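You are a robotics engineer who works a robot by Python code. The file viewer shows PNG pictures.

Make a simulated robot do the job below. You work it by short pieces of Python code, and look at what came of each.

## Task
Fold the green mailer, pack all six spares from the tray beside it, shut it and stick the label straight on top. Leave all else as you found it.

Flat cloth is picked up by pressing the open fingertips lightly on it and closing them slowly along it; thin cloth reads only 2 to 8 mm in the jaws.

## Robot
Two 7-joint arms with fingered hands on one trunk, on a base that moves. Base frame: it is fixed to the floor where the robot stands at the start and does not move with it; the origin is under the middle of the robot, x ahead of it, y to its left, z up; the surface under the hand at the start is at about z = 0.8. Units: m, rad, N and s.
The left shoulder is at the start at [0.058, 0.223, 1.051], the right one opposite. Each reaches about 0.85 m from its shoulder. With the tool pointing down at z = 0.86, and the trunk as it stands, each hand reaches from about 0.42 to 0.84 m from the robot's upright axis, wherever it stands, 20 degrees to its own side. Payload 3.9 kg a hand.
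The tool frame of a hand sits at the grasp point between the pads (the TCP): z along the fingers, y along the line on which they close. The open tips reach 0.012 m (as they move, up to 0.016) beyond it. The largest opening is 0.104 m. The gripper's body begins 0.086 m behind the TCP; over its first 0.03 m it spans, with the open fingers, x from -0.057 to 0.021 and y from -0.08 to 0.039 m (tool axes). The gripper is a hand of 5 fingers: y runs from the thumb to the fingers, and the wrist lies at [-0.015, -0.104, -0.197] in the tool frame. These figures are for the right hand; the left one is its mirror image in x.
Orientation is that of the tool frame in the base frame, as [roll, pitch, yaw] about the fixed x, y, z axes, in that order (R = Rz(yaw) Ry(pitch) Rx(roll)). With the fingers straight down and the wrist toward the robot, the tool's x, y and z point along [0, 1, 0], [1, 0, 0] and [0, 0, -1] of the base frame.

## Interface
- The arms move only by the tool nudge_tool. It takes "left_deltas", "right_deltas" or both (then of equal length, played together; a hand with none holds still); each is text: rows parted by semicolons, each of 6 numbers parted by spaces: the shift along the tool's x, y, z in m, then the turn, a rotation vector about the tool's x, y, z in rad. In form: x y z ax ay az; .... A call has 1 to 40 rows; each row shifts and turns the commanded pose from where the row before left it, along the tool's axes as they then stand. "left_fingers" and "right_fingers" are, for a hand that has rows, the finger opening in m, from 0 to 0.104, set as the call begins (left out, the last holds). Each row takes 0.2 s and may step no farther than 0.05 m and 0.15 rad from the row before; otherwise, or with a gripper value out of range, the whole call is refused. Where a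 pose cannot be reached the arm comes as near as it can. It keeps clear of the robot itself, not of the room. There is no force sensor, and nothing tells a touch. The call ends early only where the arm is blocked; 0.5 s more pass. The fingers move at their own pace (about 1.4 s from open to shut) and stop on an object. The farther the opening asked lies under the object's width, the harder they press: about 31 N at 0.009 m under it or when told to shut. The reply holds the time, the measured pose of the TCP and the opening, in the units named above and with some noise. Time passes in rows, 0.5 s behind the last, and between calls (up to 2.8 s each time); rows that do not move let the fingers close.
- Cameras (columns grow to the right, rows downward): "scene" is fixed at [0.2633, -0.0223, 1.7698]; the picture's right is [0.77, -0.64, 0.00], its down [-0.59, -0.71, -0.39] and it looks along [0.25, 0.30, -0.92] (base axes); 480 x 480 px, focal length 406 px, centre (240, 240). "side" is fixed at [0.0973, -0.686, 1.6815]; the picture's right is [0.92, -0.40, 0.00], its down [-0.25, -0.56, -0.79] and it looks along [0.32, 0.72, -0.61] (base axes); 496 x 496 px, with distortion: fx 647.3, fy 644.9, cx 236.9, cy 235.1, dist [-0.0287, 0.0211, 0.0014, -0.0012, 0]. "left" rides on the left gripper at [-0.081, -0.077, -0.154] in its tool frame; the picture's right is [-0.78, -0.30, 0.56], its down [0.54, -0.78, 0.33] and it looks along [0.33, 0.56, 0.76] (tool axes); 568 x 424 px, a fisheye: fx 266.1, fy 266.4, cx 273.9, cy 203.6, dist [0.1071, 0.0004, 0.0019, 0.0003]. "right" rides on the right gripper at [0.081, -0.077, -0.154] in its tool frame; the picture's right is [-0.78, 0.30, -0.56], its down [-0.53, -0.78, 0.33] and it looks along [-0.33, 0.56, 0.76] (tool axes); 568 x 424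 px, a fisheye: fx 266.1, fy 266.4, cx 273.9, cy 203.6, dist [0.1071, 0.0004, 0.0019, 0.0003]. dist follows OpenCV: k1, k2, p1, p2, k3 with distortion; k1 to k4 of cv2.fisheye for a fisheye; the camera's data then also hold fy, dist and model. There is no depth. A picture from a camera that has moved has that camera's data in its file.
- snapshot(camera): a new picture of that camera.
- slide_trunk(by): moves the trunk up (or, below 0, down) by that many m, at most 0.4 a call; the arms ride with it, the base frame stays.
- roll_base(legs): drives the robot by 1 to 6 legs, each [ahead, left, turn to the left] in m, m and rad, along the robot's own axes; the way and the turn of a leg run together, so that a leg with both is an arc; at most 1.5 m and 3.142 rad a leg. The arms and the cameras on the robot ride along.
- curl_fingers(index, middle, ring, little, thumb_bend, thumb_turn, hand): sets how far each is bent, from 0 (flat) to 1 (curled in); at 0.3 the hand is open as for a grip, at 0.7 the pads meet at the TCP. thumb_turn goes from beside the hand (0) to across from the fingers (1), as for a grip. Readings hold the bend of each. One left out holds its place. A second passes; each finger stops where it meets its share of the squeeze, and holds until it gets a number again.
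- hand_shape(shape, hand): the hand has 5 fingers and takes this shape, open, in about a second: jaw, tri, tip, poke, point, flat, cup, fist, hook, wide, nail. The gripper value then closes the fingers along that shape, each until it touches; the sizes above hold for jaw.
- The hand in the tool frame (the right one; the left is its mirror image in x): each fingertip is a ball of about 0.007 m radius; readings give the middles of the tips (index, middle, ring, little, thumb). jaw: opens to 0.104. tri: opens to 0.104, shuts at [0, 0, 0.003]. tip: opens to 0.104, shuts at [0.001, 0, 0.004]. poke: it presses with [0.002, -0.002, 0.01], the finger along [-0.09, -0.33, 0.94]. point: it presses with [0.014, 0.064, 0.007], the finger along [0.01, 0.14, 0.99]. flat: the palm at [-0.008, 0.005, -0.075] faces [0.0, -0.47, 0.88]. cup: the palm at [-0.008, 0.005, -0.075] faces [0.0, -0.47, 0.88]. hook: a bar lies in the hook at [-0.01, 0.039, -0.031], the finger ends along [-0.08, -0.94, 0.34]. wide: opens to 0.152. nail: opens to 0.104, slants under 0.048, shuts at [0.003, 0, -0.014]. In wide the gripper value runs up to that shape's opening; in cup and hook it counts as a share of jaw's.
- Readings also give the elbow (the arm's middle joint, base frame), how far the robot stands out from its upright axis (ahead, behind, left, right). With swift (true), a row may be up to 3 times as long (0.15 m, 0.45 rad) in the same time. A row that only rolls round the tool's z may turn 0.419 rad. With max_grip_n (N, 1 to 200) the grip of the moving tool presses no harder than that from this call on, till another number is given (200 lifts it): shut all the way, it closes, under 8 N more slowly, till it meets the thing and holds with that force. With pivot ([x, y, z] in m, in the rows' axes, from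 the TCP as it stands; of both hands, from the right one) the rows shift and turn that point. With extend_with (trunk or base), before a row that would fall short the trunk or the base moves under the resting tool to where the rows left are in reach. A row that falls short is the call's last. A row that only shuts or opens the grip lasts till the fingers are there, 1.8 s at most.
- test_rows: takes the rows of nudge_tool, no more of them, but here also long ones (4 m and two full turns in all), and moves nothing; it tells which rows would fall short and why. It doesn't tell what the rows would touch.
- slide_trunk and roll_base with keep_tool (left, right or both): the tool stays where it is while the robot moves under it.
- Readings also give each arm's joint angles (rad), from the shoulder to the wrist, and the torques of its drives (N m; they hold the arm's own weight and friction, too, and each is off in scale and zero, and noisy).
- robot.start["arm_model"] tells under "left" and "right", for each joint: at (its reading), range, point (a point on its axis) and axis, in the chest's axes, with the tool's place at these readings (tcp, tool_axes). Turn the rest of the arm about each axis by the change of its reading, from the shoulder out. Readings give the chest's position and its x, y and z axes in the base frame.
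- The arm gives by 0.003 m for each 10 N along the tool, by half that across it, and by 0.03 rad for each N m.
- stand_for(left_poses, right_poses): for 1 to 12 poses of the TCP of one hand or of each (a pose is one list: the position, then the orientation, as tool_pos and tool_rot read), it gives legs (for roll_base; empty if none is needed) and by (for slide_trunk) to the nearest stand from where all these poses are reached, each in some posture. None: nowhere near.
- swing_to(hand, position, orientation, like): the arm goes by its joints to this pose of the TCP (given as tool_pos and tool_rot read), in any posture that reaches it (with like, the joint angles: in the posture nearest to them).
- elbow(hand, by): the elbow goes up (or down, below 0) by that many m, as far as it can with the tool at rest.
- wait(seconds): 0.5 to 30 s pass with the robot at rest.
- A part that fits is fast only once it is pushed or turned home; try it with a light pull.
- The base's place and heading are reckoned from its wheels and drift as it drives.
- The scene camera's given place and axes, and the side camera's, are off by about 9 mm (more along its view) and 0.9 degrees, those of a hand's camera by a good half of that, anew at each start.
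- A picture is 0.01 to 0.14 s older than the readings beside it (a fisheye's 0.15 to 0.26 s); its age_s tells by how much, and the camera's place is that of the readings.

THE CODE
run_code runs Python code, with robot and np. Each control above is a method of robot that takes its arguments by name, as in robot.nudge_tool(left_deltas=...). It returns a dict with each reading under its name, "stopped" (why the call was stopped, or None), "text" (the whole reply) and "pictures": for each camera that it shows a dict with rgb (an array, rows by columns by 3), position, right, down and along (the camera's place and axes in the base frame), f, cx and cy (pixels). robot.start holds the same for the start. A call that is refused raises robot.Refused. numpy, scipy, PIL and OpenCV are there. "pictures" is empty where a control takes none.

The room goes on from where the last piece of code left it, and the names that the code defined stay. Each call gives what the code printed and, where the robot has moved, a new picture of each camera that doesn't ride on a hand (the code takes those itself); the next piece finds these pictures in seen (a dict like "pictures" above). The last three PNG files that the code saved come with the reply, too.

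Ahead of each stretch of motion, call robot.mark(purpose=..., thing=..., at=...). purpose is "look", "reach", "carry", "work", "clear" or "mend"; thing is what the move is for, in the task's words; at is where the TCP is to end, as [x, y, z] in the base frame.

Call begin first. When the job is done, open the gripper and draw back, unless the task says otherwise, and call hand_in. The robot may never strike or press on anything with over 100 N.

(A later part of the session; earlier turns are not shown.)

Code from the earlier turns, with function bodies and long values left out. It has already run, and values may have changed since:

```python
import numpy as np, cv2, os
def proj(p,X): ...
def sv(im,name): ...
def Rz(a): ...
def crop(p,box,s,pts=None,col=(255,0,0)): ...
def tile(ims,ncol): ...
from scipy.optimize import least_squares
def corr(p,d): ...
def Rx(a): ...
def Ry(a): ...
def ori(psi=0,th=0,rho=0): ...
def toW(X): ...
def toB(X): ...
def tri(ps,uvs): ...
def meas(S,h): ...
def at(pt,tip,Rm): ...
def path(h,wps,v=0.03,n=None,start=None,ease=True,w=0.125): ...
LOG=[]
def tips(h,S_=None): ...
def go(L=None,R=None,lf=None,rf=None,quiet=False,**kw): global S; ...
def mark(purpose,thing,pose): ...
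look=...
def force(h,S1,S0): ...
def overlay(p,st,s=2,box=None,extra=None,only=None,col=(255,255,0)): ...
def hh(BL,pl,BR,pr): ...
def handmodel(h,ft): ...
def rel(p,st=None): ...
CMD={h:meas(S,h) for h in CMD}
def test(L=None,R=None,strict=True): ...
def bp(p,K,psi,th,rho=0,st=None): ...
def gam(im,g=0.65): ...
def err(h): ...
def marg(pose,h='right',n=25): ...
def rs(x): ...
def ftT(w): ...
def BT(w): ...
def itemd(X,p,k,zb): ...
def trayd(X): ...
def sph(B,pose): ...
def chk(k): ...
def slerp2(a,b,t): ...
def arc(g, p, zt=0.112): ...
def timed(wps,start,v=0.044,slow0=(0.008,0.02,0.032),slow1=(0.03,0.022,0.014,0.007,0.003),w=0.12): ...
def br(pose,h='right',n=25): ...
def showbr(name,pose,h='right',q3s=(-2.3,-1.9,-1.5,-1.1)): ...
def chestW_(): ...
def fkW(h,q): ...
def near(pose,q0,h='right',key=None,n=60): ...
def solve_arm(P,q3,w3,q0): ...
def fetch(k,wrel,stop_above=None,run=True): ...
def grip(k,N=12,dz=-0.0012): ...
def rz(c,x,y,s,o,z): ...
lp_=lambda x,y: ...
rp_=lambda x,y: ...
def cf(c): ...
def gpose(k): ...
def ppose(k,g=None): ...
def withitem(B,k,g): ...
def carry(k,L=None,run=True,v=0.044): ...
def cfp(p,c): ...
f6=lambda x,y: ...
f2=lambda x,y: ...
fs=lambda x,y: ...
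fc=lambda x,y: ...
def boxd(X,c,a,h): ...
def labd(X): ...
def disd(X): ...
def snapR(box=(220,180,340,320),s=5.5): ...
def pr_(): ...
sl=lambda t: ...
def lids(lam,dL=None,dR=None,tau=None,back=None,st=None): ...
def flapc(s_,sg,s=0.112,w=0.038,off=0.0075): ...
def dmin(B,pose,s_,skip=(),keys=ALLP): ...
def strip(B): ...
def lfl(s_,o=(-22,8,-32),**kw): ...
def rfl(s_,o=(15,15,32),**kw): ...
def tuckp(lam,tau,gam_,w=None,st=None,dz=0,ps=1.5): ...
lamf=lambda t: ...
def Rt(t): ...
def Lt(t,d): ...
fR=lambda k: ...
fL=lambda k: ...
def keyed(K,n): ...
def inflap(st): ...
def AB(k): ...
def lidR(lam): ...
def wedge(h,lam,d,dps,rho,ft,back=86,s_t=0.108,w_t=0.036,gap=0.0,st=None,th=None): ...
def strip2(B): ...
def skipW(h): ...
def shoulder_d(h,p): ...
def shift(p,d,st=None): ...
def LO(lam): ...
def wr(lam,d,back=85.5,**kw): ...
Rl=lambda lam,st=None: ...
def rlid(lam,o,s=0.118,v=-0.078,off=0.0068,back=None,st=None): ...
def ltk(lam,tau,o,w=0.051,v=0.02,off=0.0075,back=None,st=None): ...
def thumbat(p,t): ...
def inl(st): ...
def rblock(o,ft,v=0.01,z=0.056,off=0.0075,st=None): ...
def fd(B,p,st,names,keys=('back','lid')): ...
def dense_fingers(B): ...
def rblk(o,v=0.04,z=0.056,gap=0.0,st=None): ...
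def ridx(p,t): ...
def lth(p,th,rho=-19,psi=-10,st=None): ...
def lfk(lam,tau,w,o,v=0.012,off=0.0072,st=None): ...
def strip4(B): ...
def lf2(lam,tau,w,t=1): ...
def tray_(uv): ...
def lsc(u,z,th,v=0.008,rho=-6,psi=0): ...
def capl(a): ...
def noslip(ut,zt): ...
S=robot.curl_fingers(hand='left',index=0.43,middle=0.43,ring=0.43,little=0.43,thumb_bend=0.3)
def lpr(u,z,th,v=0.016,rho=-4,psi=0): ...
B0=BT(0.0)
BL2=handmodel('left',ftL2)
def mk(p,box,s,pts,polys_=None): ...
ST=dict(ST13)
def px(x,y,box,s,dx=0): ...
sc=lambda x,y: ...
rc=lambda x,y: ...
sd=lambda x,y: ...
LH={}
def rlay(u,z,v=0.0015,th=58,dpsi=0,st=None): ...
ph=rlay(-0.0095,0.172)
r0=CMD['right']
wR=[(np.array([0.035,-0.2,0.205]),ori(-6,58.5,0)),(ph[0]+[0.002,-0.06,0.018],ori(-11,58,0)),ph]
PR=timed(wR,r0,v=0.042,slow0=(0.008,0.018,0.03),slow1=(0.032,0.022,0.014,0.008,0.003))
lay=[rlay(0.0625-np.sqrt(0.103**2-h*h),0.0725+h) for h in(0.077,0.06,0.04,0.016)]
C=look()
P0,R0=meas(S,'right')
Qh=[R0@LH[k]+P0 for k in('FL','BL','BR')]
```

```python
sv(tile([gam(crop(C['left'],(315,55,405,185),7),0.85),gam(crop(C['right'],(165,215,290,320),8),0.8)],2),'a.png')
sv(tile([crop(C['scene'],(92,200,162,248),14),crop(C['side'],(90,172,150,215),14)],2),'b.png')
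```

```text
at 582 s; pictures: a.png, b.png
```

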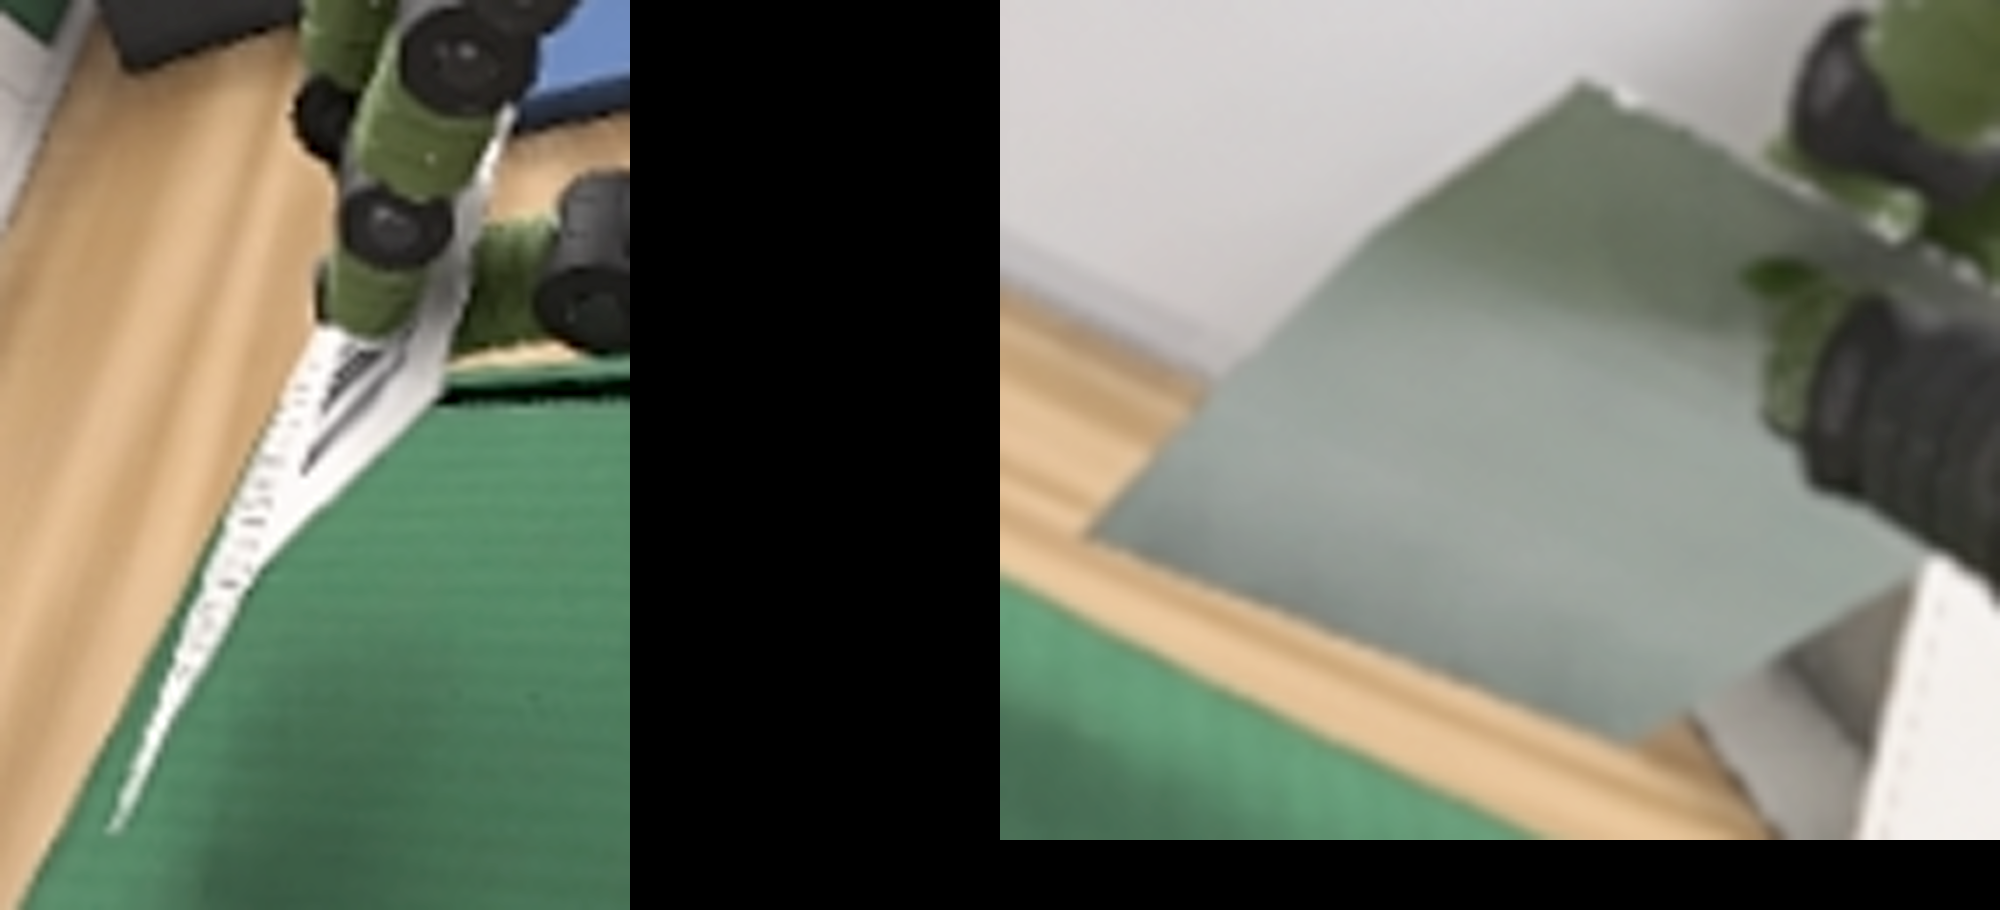

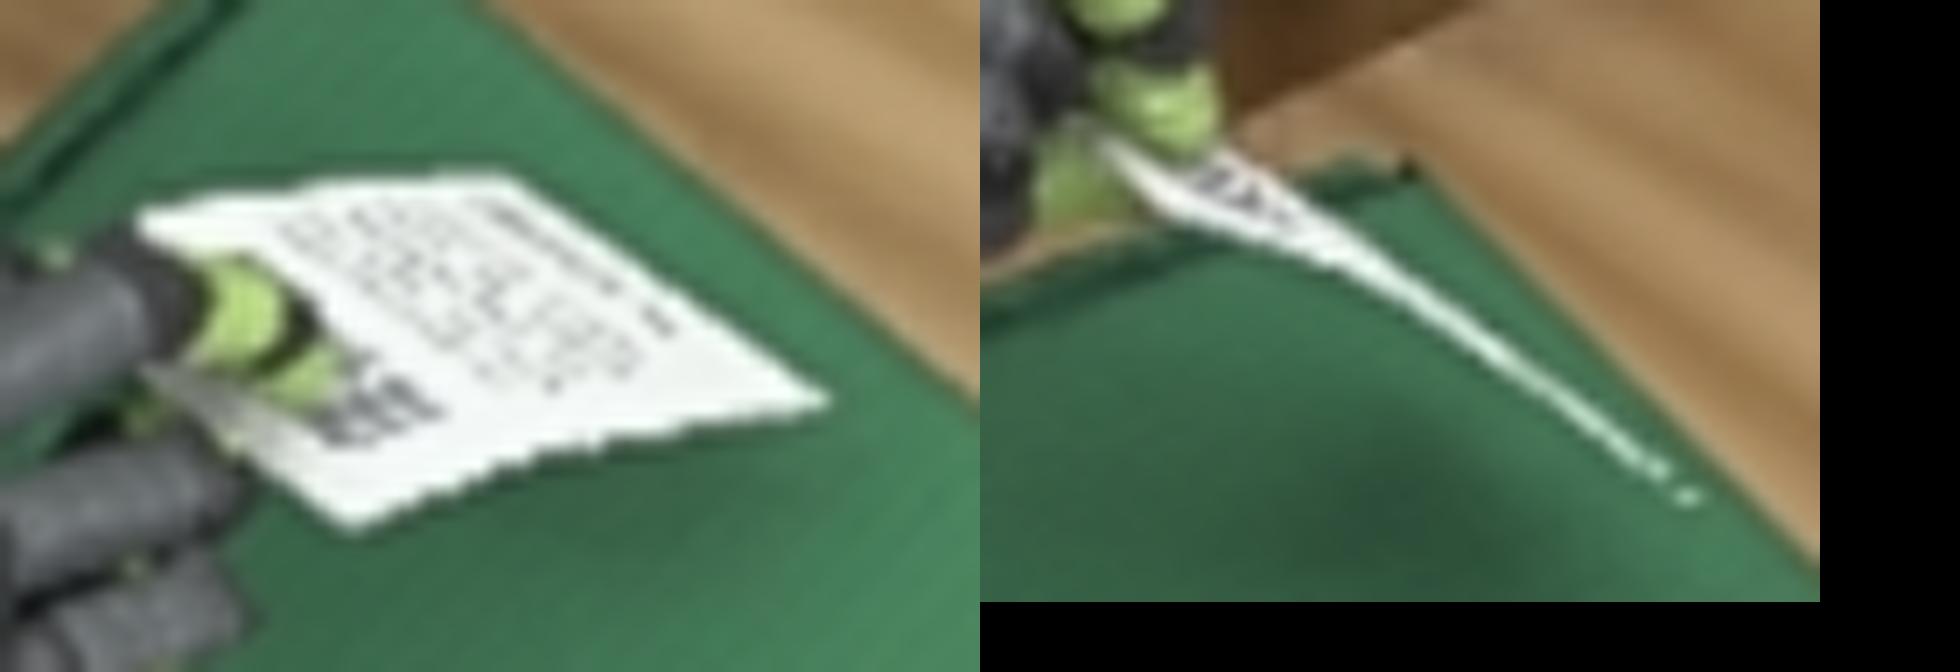

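```python
lc=lambda x,y: px(x,y,(315,55),7); rc=lambda x,y: px(x,y,(165,215),8,1000); sc=lambda x,y: px(x,y,(92,200),14); sd=lambda x,y: px(x,y,(90,172),14,980)
OBS={'FL':{'left':lc(443,388),'right':rc(1582,75),'scene':sc(133,214)},'FR':{'left':lc(513,100),'scene':sc(352,533),'side':sd(1165,212)},'BL':{'left':lc(110,835),'right':rc(1085,538),'scene':sc(503,172)},'BR':{'right':rc(1635,748),'scene':sc(835,402),'side':sd(1712,510)}}
l2=lambda x,y: px(x,y,(240,20),3.2); r2=lambda x,y: px(x,y,(60,130),3.2,960); s2=lambda x,y: px(x,y,(55,180),6); d2=lambda x,y: px(x,y,(40,150),6,900)
LID={'BL':{'left':l2(174,678),'right':r2(1092,390),'scene':s2(374,78),'side':d2(1388,208)},'BR':{'right':r2(1652,668),'scene':s2(748,388),'side':d2(1664,490)},'FL':{'left':l2(612,779),'side':d2(1020,338)},'FR':{'left':l2(708,293),'scene':s2(476,668),'side':d2(1262,650)}}
cs=['left','right','scene','side']; ks=['FL','FR','BL','BR']; P0,R0=meas(S,'right')
def lidpts(q): return {k:np.r_[(Rz(np.radians(q[2]))@[(0.0762 if k[0]=='B' else -0.0762),(0.1085 if k[1]=='L' else -0.1085),0])[:2]+q[:2],0.0722] for k in ks}
def rs(x):
    X=dict(zip(ks,x[:12].reshape(4,3))); q=x[12:15]; Lp=lidpts(q); r=[]
    for i,c in enumerate(cs):
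        d=x[15+6*i:21+6*i]; p=corr(C[c],d); r.append(d/np.array([.002]*3+[.004]*3))
        for k in ks:
            if c in OBS[k]: r.append((proj(p,toB(X[k]))[0]-OBS[k][c][0])/0.5)
            if c in LID[k]: r.append((proj(p,toB(Lp[k]))[0]-LID[k][c][0])/0.8)
    r.append([(np.linalg.norm(X['FL']-X['FR'])-0.0776)/0.001,(np.linalg.norm(X['BL']-X['BR'])-0.0776)/0.001])
    return np.concatenate(r)
x0=np.r_[np.array([R0@v+P0 for v in(LH['FL'],LH['FL']-[0.077,0,0],LH['BL'],LH['BR'])]).ravel(),rel((0.005,0,0))[:2],ST['yaw'],np.zeros(24)]
so=least_squares(rs,x0,x_scale=np.r_[[0.001]*14,1,[0.001]*24]); X=dict(zip(ks,so.x[:12].reshape(4,3))); q=so.x[12:15]
print('rms',np.sqrt(np.mean(so.fun**2)).round(2),'lid',q.round(4),'prev',rel((0.005,0,0))[:2].round(4),ST['yaw'])
toL=lambda p:(p-np.r_[q[:2],0.0722])@Rz(np.radians(q[2]))
for k in ks: print(k,toL(X[k]).round(4),'tool',((X[k]-P0)@R0).round(4))
for a,b in(('FL','FR'),('BL','BR')):
    e=toL(X[a])-toL(X[b]); print('edge yaw %.1f roll %.1f'%(np.degrees(np.arctan2(-e[0],e[1])),np.degrees(np.arctan2(e[2],e[1]))))
e=(toL(X['BL'])+toL(X['BR'])-toL(X['FL'])-toL(X['FR']))/2; print('axis',e.round(4),np.linalg.norm(e),np.degrees(np.arctan2(e[1],e[0])),'TCP',toL(P0).round(4))
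```

```text
rms 2.1 lid [  0.0176   0.0604 -11.7788] prev [0.0188 0.0598] -11.689731560077671
FL [-0.0231  0.0347  0.1034] tool [ 0.0332 -0.0038 -0.009 ]
FR [-0.0188 -0.0369  0.105 ] tool [-0.0384 -0.0004 -0.0062]
BL [0.0503 0.0359 0.0217] tool [ 0.0347 -0.0336  0.0966]
BR [ 0.0554 -0.0403  0.0269] tool [-0.0416 -0.0268  0.0983]
edge yaw 3.4 roll -1.3
edge yaw 3.8 roll -3.8
axis [ 0.0737 -0.0011 -0.0799] 0.10874309209666536 -0.8536662605750307 TCP [-0.0134  0.0015  0.1019]
at 582 s; pictures: none, as the robot has not moved
```

```python
LQ=q.copy(); RL=Rz(np.radians(LQ[2])); fromL=lambda p: RL@np.array(p,float)+np.r_[LQ[:2],0.0722]
Rc=RL@Rz(np.radians(-3.0))@Rx(np.radians(2.3))@RL.T@CMD['right'][1]
e0=err('right').copy(); print(e0)
def rl(u,h,dth=0,v=0.0031): return (fromL((u,v,h))-e0,RL@Ry(np.radians(dth))@RL.T@Rc)
r0=CMD['right']; p1=rl(-0.0092,0.084)
PR=path('right',[p1],n=5)
test(None,PR)
mark('carry','label',p1)
go(None,PR)
C=look(); P1,R1=meas(S,'right')
XT={k:(X[k]-P0)@R0 for k in ks}; Qh=[R1@XT[k]+P1 for k in('FL','FR','BR','BL')]
print([toL(p).round(4).tolist() for p in Qh])
CC={c:corr(C[c],so.x[15+6*i:21+6*i]) for i,c in enumerate(cs)}
TG=[fromL((a*0.057,b*0.0388,0)) for a,b in((1,1),(1,-1),(-1,-1),(-1,1))]; LP=[fromL((a*0.0762,b*0.1085,0)) for a,b in((1,1),(1,-1),(-1,-1),(-1,1))]
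sv(tile([gam(overlay(CC['left'],None,3.6,(270,60,490,290),extra=[Qh,TG,LP]),0.8),gam(overlay(CC['right'],None,3.2,(60,150,360,424),extra=[Qh,TG,LP]),0.8)],2),'a.png')
sv(tile([overlay(CC['scene'],None,7,(60,185,190,300),extra=[Qh,TG,LP]),overlay(CC['side'],None,7,(50,165,180,280),extra=[Qh,TG,LP])],2),'b.png')
```

```text
[-0.00010266  0.00035368  0.0021    ]
t 583.1 stopped None chest [-0.57   0.017  0.389] [-0.305, 0.086]
left [0.0665 0.2227 0.1551] [-56.8  14.9  -9.9] err mm [0.  4.  0.1] mrad [ 3. -0. -4.] w 0.0209 jaw [0.62, 0.63, 0.62, 0.62, 0.62, 1.0] 
   q [1.115, 0.557, -0.714, 0.967, 1.679, -1.267, -0.848] tau [16.7, 3.02, 5.45, 4.38, 0.84, 0.43, 0.0] elb [-0.27  0.41  0.27]
right [0.0068 0.0654 0.1547] [-17.8  57.7   3.7] err mm [-2.6  0.4  0.6] mrad [-5.  5. -0.] w 0.0 tri [0.71, 0.71, 1.0, 1.0, 0.69, 1.0] 
   q [0.714, -0.028, -1.218, 1.466, -1.009, -1.501, 1.456] tau [14.4, -4.59, 2.6, 5.28, -1.15, 0.3, 0.11] elb [-0.32 -0.18  0.14]
[[-0.0196, 0.0362, 0.0852], [-0.019, -0.0355, 0.0842], [0.0551, -0.0399, 0.0061], [0.054, 0.0367, 0.0038]]
at 583 s; pictures: scene, side, a.png, b.png
```

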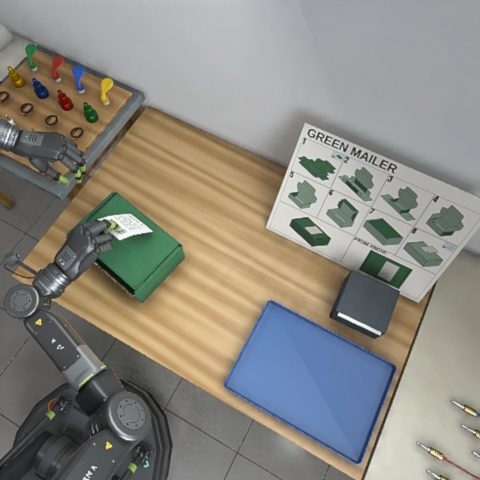

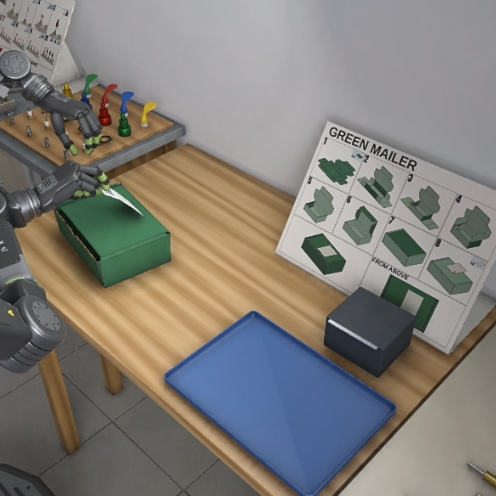

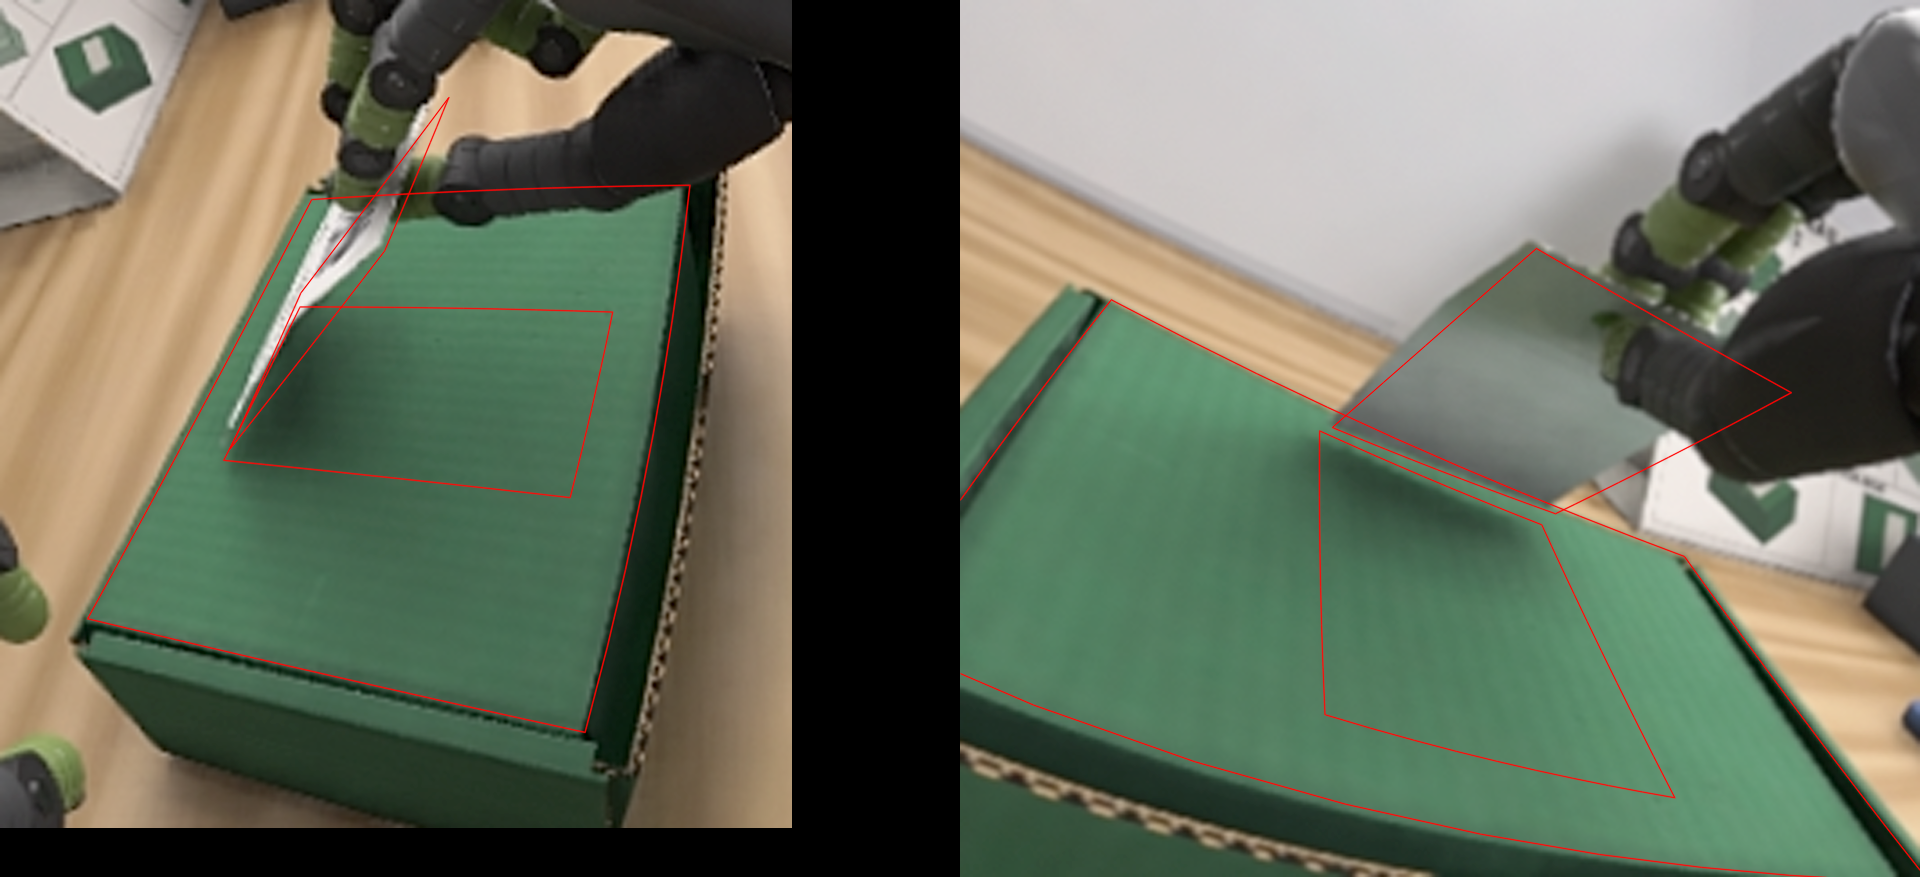

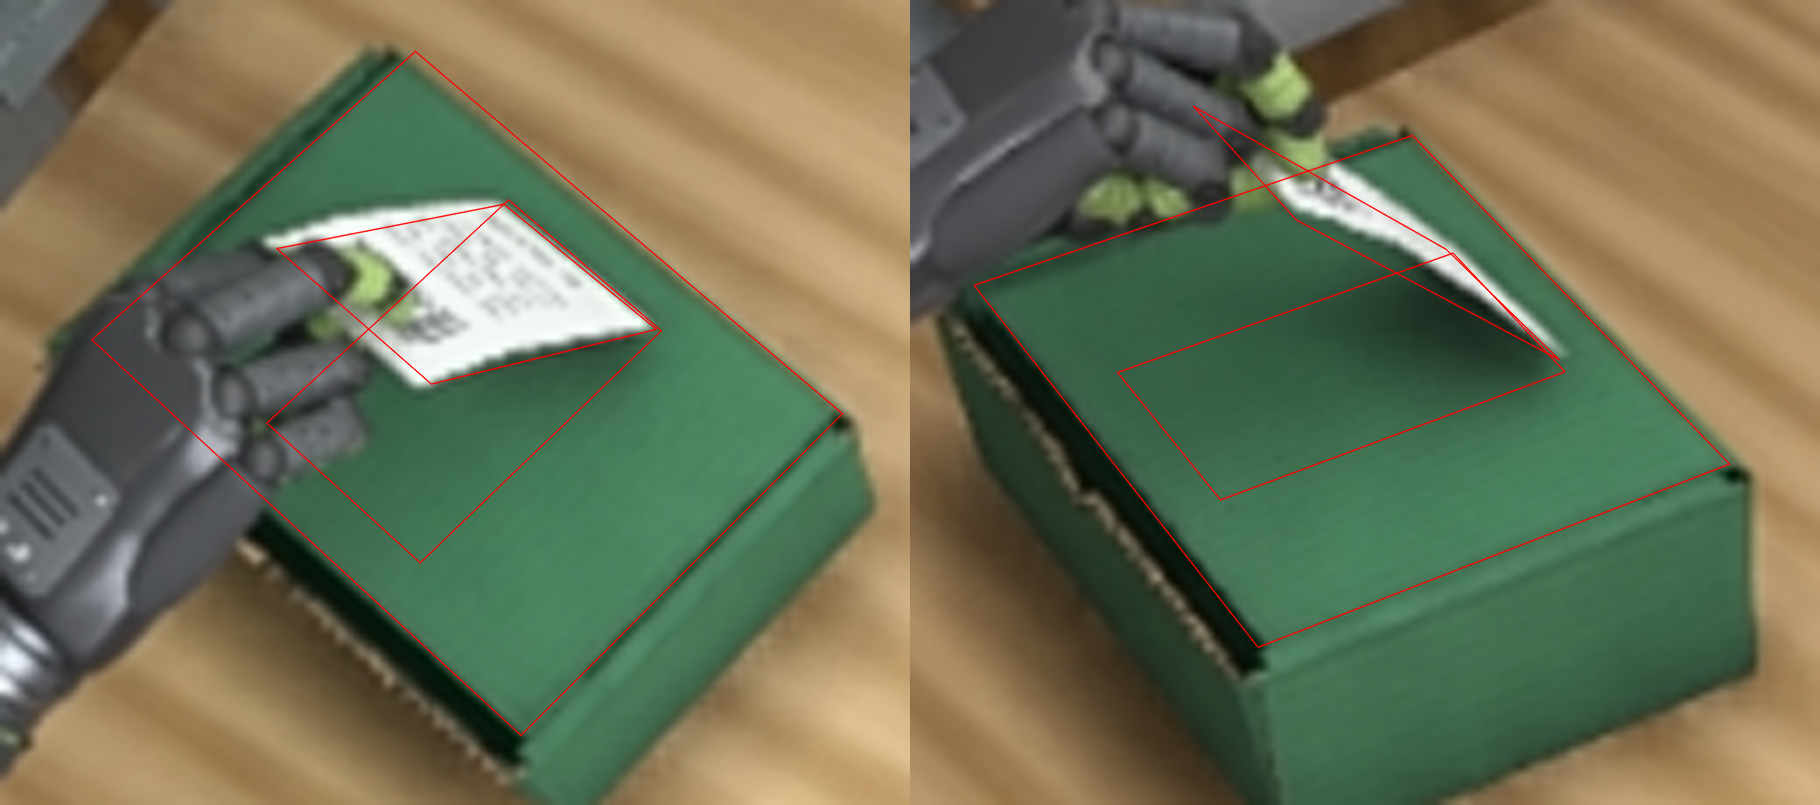

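```python
KP=[(-0.0092,0.080,0),(-0.0105,0.075,0),(-0.018,0.069,0.3),(-0.027,0.060,1),(-0.0335,0.050,1.8),(-0.038,0.040,2.6),(-0.0412,0.030,3.3),(-0.0432,0.0225,3.8),(-0.044,0.019,4)]
PR=[rl(*k) for k in KP]
print(dmin(B0,(PR[-1][0]+e0,PR[-1][1]),ST))
test(None,PR)
mark('carry','label',PR[-1])
go(None,PR)
C=look(); P1,R1=meas(S,'right'); print(toL(P1).round(4),toL(tips('right')).round(4).tolist())
CC={c:corr(C[c],so.x[15+6*i:21+6*i]) for i,c in enumerate(cs)}
def shots():
    sv(tile([gam(overlay(CC['left'],None,3.6,(270,60,490,290),extra=[TG,LP]),0.8),gam(overlay(CC['right'],None,3.2,(60,110,360,384),extra=[TG,LP]),0.8)],2),'a.png')
    sv(tile([overlay(CC['scene'],None,7,(60,185,190,300),extra=[TG,LP]),overlay(CC['side'],None,7,(50,165,180,280),extra=[TG,LP])],2),'b.png')
shots()
```

```text
(0.0022, 'thumb', 'lid')
t 585.4 stopped None chest [-0.57   0.017  0.389] [-0.305, 0.086]
left [0.0664 0.2225 0.1552] [-56.8  14.9  -9.9] err mm [-0.   3.9  0.2] mrad [ 3. -0. -4.] w 0.0209 jaw [0.62, 0.63, 0.62, 0.62, 0.62, 1.0] 
   q [1.115, 0.557, -0.714, 0.967, 1.679, -1.267, -0.848] tau [16.96, 3.23, 5.52, 4.27, 0.82, 0.45, 0.01] elb [-0.27  0.41  0.27]
right [-0.0244  0.0719  0.0884] [-17.4  54.    3.2] err mm [ 0.3 -0.2 -0.7] mrad [-4. -0.  0.] w 0.0 tri [0.71, 0.71, 1.0, 1.0, 0.69, 1.0] 
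   q [0.646, -0.03, -1.316, 1.414, -1.0, -1.555, 1.567] tau [14.2, -6.18, 2.7, 5.87, -1.24, 0.4, 0.08] elb [-0.34 -0.18  0.12]
[-0.0435  0.0026  0.0162] [[-0.0388, 0.0106, 0.0171], [-0.0391, -0.0062, 0.0179], [-0.0999, -0.021, 0.0497], [-0.1063, -0.0323, 0.0517], [-0.0456, 0.0022, 0.0104]]
at 586 s; pictures: scene, side, a.png, b.png
```

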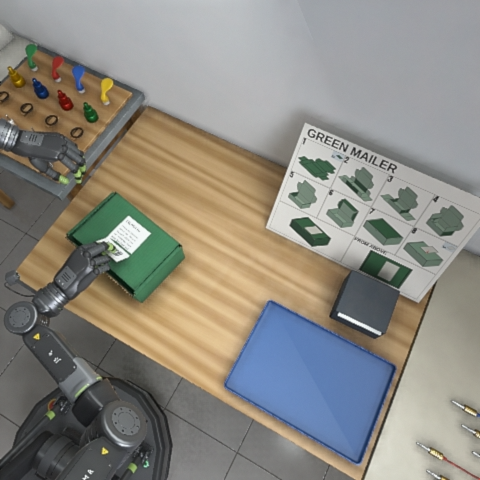

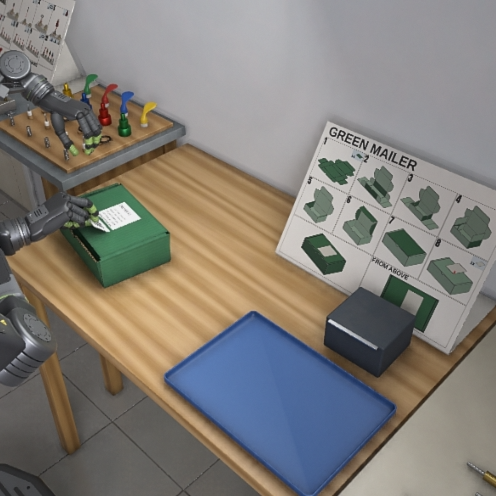

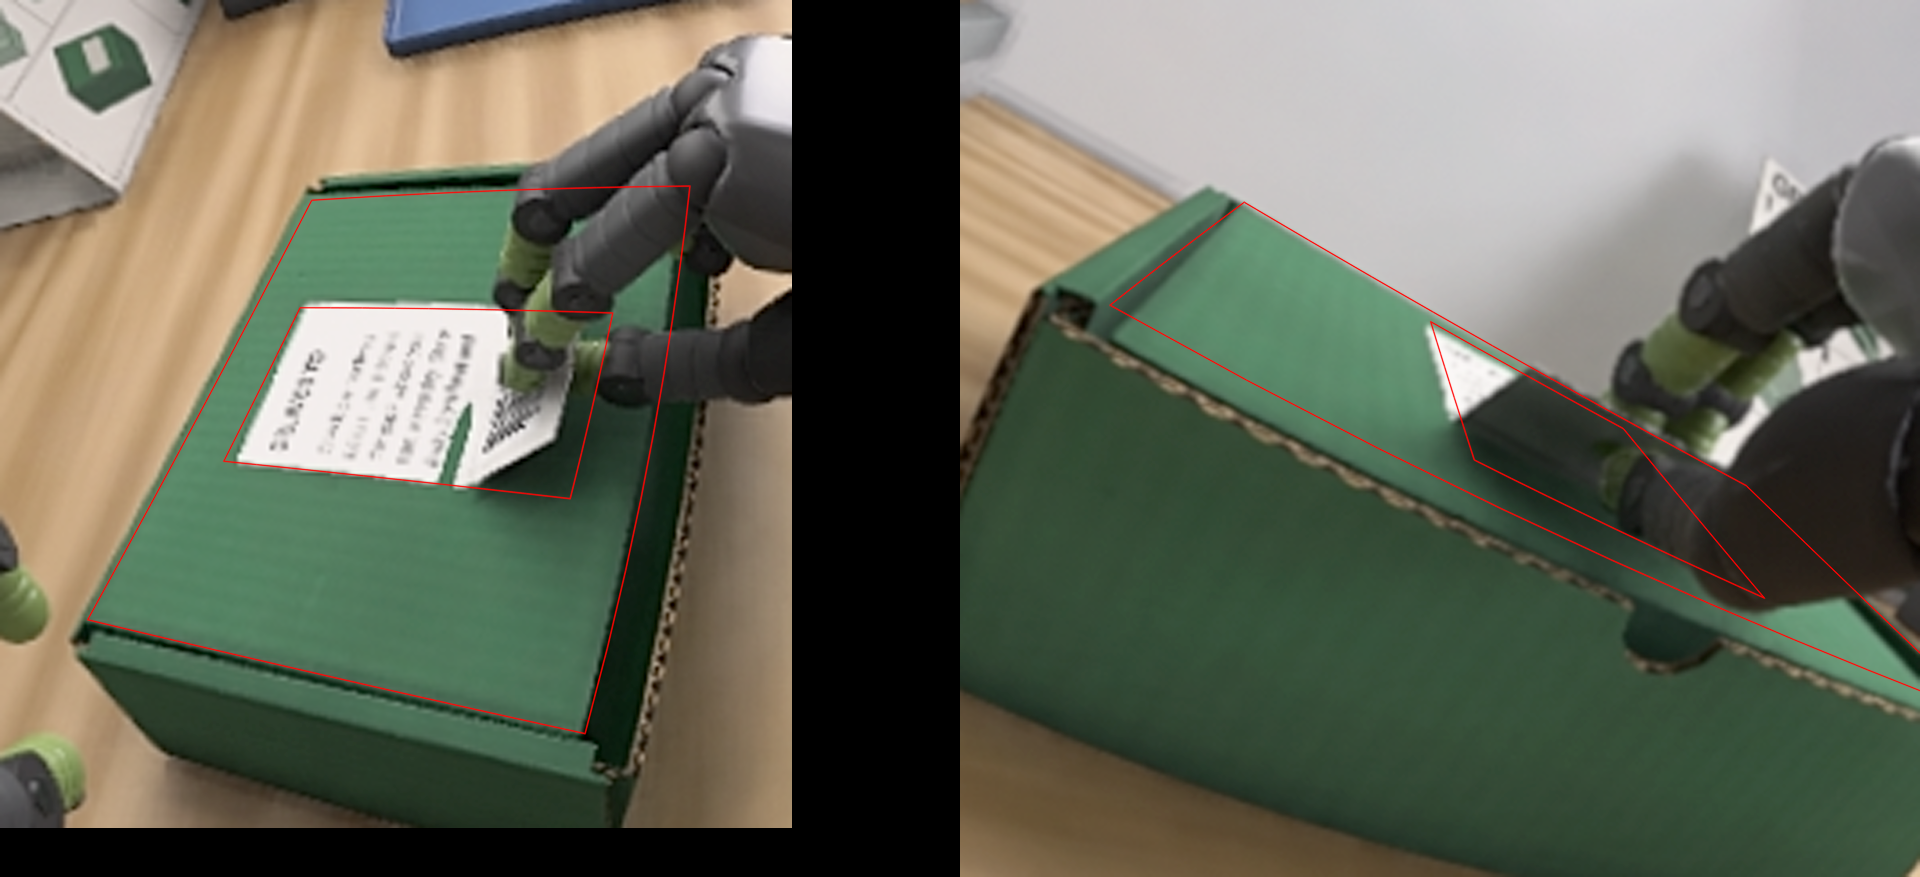

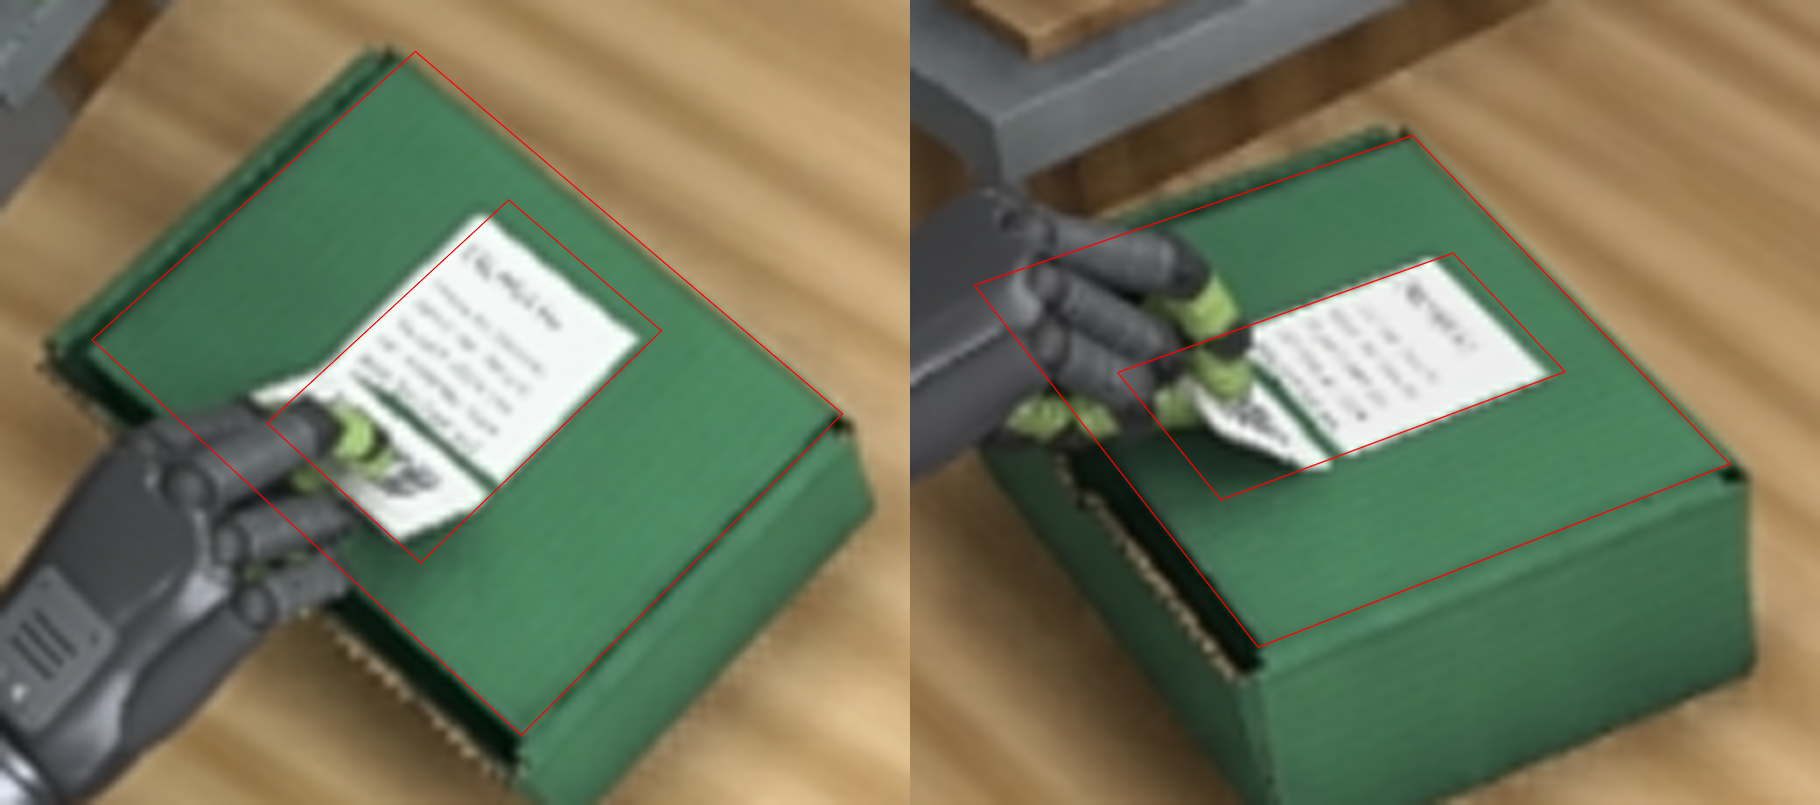

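```python
ftP=np.array(S['left_fingertips']); BP=handmodel('left',ftP); cP_=(ftP[0]+ftP[1])/4+ftP[4]/2+[0.003,0,0]
eL=np.array([0,0.0025,0.001])
def lpress(u,h,v=0.0,o=(-62,-1,-2)):
    Rm=ori(o[0]+LQ[2],o[1],o[2]); p=at(fromL((u,v,0)),cP_,Rm); z=(ftP@Rm.T+p[0])[:,2].min()
    return (p[0]+[0,0,0.0722+0.007+h-z]-eL,Rm)
a=lpress(0.028,0); print(toL(ftP@a[1].T+a[0]+eL).round(4).tolist(),hh(BP,a,B0,CMD['right']),round(marg(a,'left')[0],2))
l0=CMD['left']
wL=[(lpress(0.028,0.05,v=0.06)[0],slerp2(l0[1],a[1],0.7)),lpress(0.028,0.02,v=0.006),lpress(0.028,0.004)]
PL=timed(wL,l0,v=0.034,slow0=(0.008,0.02),slow1=(0.02,0.012,0.007))+[lpress(0.028,h) for h in(0.0,-0.0035,-0.006,-0.007)]
print([hh(BP,p,B0,CMD['right'])[0] for p in PL])
assert min(hh(BP,p,B0,CMD['right'])[0] for p in PL)>0.012
test(PL,None)
mark('work','label',PL[-1])
Sp=S
go(PL,None)
print(force('left',S,Sp),toL(tips('left')).round(4).tolist())
C=look(); CC={c:corr(C[c],so.x[15+6*i:21+6*i]) for i,c in enumerate(cs)}
sv(tile([gam(crop(C['left'],(0,0,568,424),1.6),0.8),gam(overlay(CC['right'],None,3.2,(60,110,360,384),extra=[TG,LP]),0.8)],2),'a.png')
```

```text
[[0.0279, -0.0208, 0.0081], [0.0419, -0.0124, 0.007], [0.0574, -0.0061, 0.0105], [0.0729, -0.0005, 0.0224], [0.0158, 0.0138, 0.0102]] (0.028, 'thumb', 'index') 0.68
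[0.13, 0.114, 0.09, 0.068, 0.054, 0.039, 0.032, 0.029, 0.028, 0.028, 0.028, 0.027, 0.027]
t 588.6 stopped None chest [-0.572  0.015  0.389] [-0.305, 0.086]
left [0.0419 0.0501 0.0831] [-74.   -0.4  -1.8] err mm [ 0.4 -0.   6.6] mrad [-8. -6. -3.] w 0.0216 jaw [0.63, 0.64, 0.62, 0.62, 0.61, 1.0] 
   q [1.173, 0.218, -0.986, 0.92, 1.414, -1.225, -0.803] tau [12.83, 2.02, 2.54, 1.48, -0.74, 0.03, -0.12] elb [-0.23  0.3   0.27]
right [-0.0245  0.0717  0.0889] [-17.7  53.9   3.4] err mm [ 0.2 -0.4 -0.2] mrad [-1.  1. -2.] w 0.0 tri [0.71, 0.71, 1.0, 1.0, 0.69, 1.0] 
   q [0.661, -0.028, -1.33, 1.41, -0.983, -1.566, 1.574] tau [14.64, -6.74, 2.6, 5.51, -1.46, 0.19, 0.04] elb [-0.33 -0.18  0.13]
[  2.2   0.6 -10.9] [[0.0287, -0.0233, 0.0068], [0.0431, -0.0144, 0.0078], [0.0583, -0.0086, 0.0094], [0.0736, -0.003, 0.0214], [0.0167, 0.0114, 0.0087]]
at 589 s; pictures: scene, side, a.png
```

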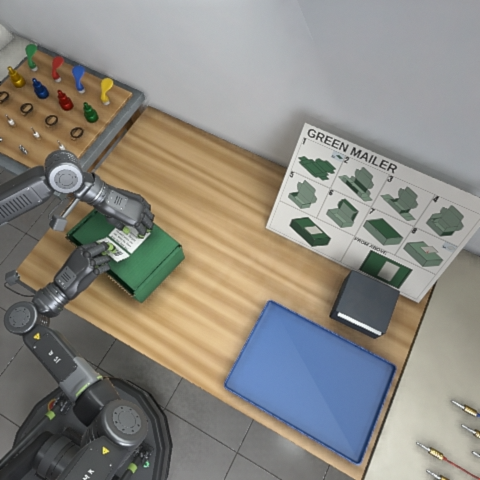

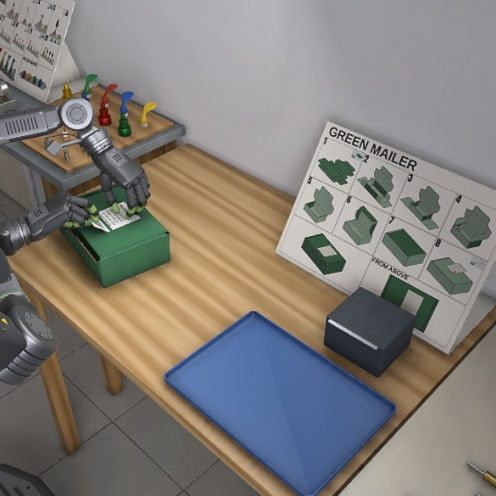

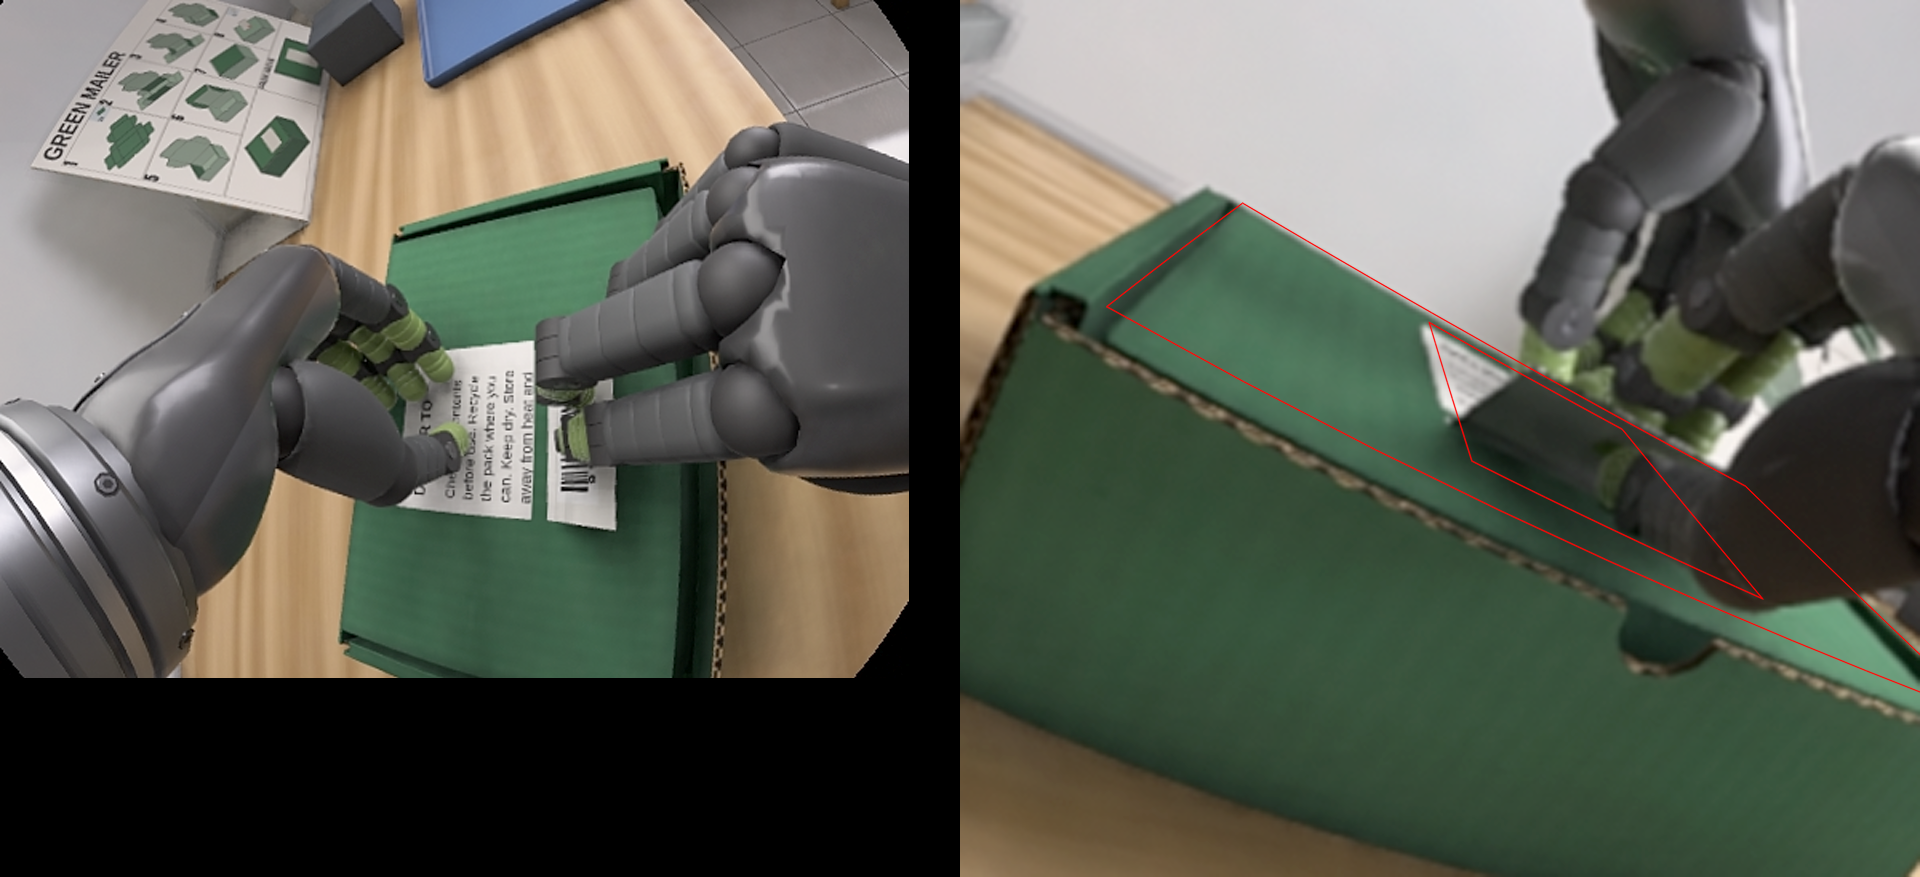

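```python
r0=CMD['right']; ub=RL@[1,0,0]
rEnd=(np.array([-0.115,-0.16,0.15]),ori(8,45,5))
wR=[(r0[0]-ub*0.014+[0,0,0.002],r0[1]),(r0[0]-ub*0.035+[0,0,0.005],r0[1]),(r0[0]-ub*0.065+[0,-0.035,0.022],slerp2(r0[1],rEnd[1],0.15)),rEnd]
PR=timed(wR,r0,v=0.04,slow0=(0.004,0.008,0.012,0.018,0.028),slow1=(0.028,0.016,0.006))
ftO=np.array(S['right_fingertips']); ftO[:2,1]=0.024; BO=handmodel('right',ftO)
print([(hh(BP,CMD['left'],BO,p)[0],dmin(BO,p,ST)[0]) for p in PR])
assert min(hh(BP,CMD['left'],BO,p)[0] for p in PR)>0.01
test(None,PR)
mark('clear','label',PR[-1])
S=robot.curl_fingers(hand='right',index=0.57,middle=0.57); LOG.append({k:v for k,v in S.items() if k!='pictures'}); print(S['right_bend'],S['right_fingertips'])
assert min(S['right_fingertips'][0][1],S['right_fingertips'][1][1])>0.015
go(None,PR)
C=look(); CC={c:corr(C[c],so.x[15+6*i:21+6*i]) for i,c in enumerate(cs)}
sv(tile([gam(crop(C['left'],(200,80,480,424),2.6),0.8),gam(crop(C['right'],(0,0,568,424),1.7),0.8)],2),'a.png')
sv(tile([overlay(CC['scene'],None,7,(60,185,190,300),extra=[TG,LP]),overlay(CC['side'],None,7,(50,165,180,280),extra=[TG,LP])],2),'b.png')
```

```text
[(0.021, 0.001), (0.028, 0.0026), (0.039, 0.0055), (0.055, 0.0129), (0.063, 0.0243), (0.074, 0.037), (0.095, 0.0467), (0.121, 0.0548), (0.142, 0.0712), (0.165, 0.0954), (0.185, 0.1173), (0.197, 0.1306), (0.202, 0.1356)]
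[0.56, 0.58, 1.0, 1.0, 0.71, 1.0] [[0.0104, 0.02, 0.0071], [-0.0064, 0.0227, 0.0029], [-0.0255, -0.0045, -0.0648], [-0.0355, -0.0059, -0.0707], [-0.0011, -0.0063, 0.0021]]
t 593.9 stopped None chest [-0.571  0.014  0.389] [-0.305, 0.086]
left [0.0422 0.0516 0.0766] [-73.9  -1.2  -1.8] err mm [0.6 1.5 0.1] mrad [ 5. -2. -3.] w 0.0187 jaw [0.62, 0.62, 0.62, 0.62, 0.63, 1.0] 
   q [1.169, 0.213, -0.991, 0.908, 1.408, -1.223, -0.808] tau [18.12, 0.43, 5.28, 4.13, 0.53, 0.45, 0.02] elb [-0.24  0.29  0.27]
right [-0.1167 -0.1616  0.1501] [ 8.1 44.7  5. ] err mm [-1.7 -1.6  0.1] mrad [-1.  6.  2.] w 0.0229 fingers [0.51, 0.56, 1.0, 1.0, 0.69, 1.0] 
   q [0.578, 1.141, -1.204, 2.384, -0.593, -0.991, 1.674] tau [9.31, 6.86, 4.33, 4.38, -1.08, -0.06, 0.08] elb [-0.44 -0.5   0.26]
at 594 s; pictures: scene, side, a.png, b.png
```

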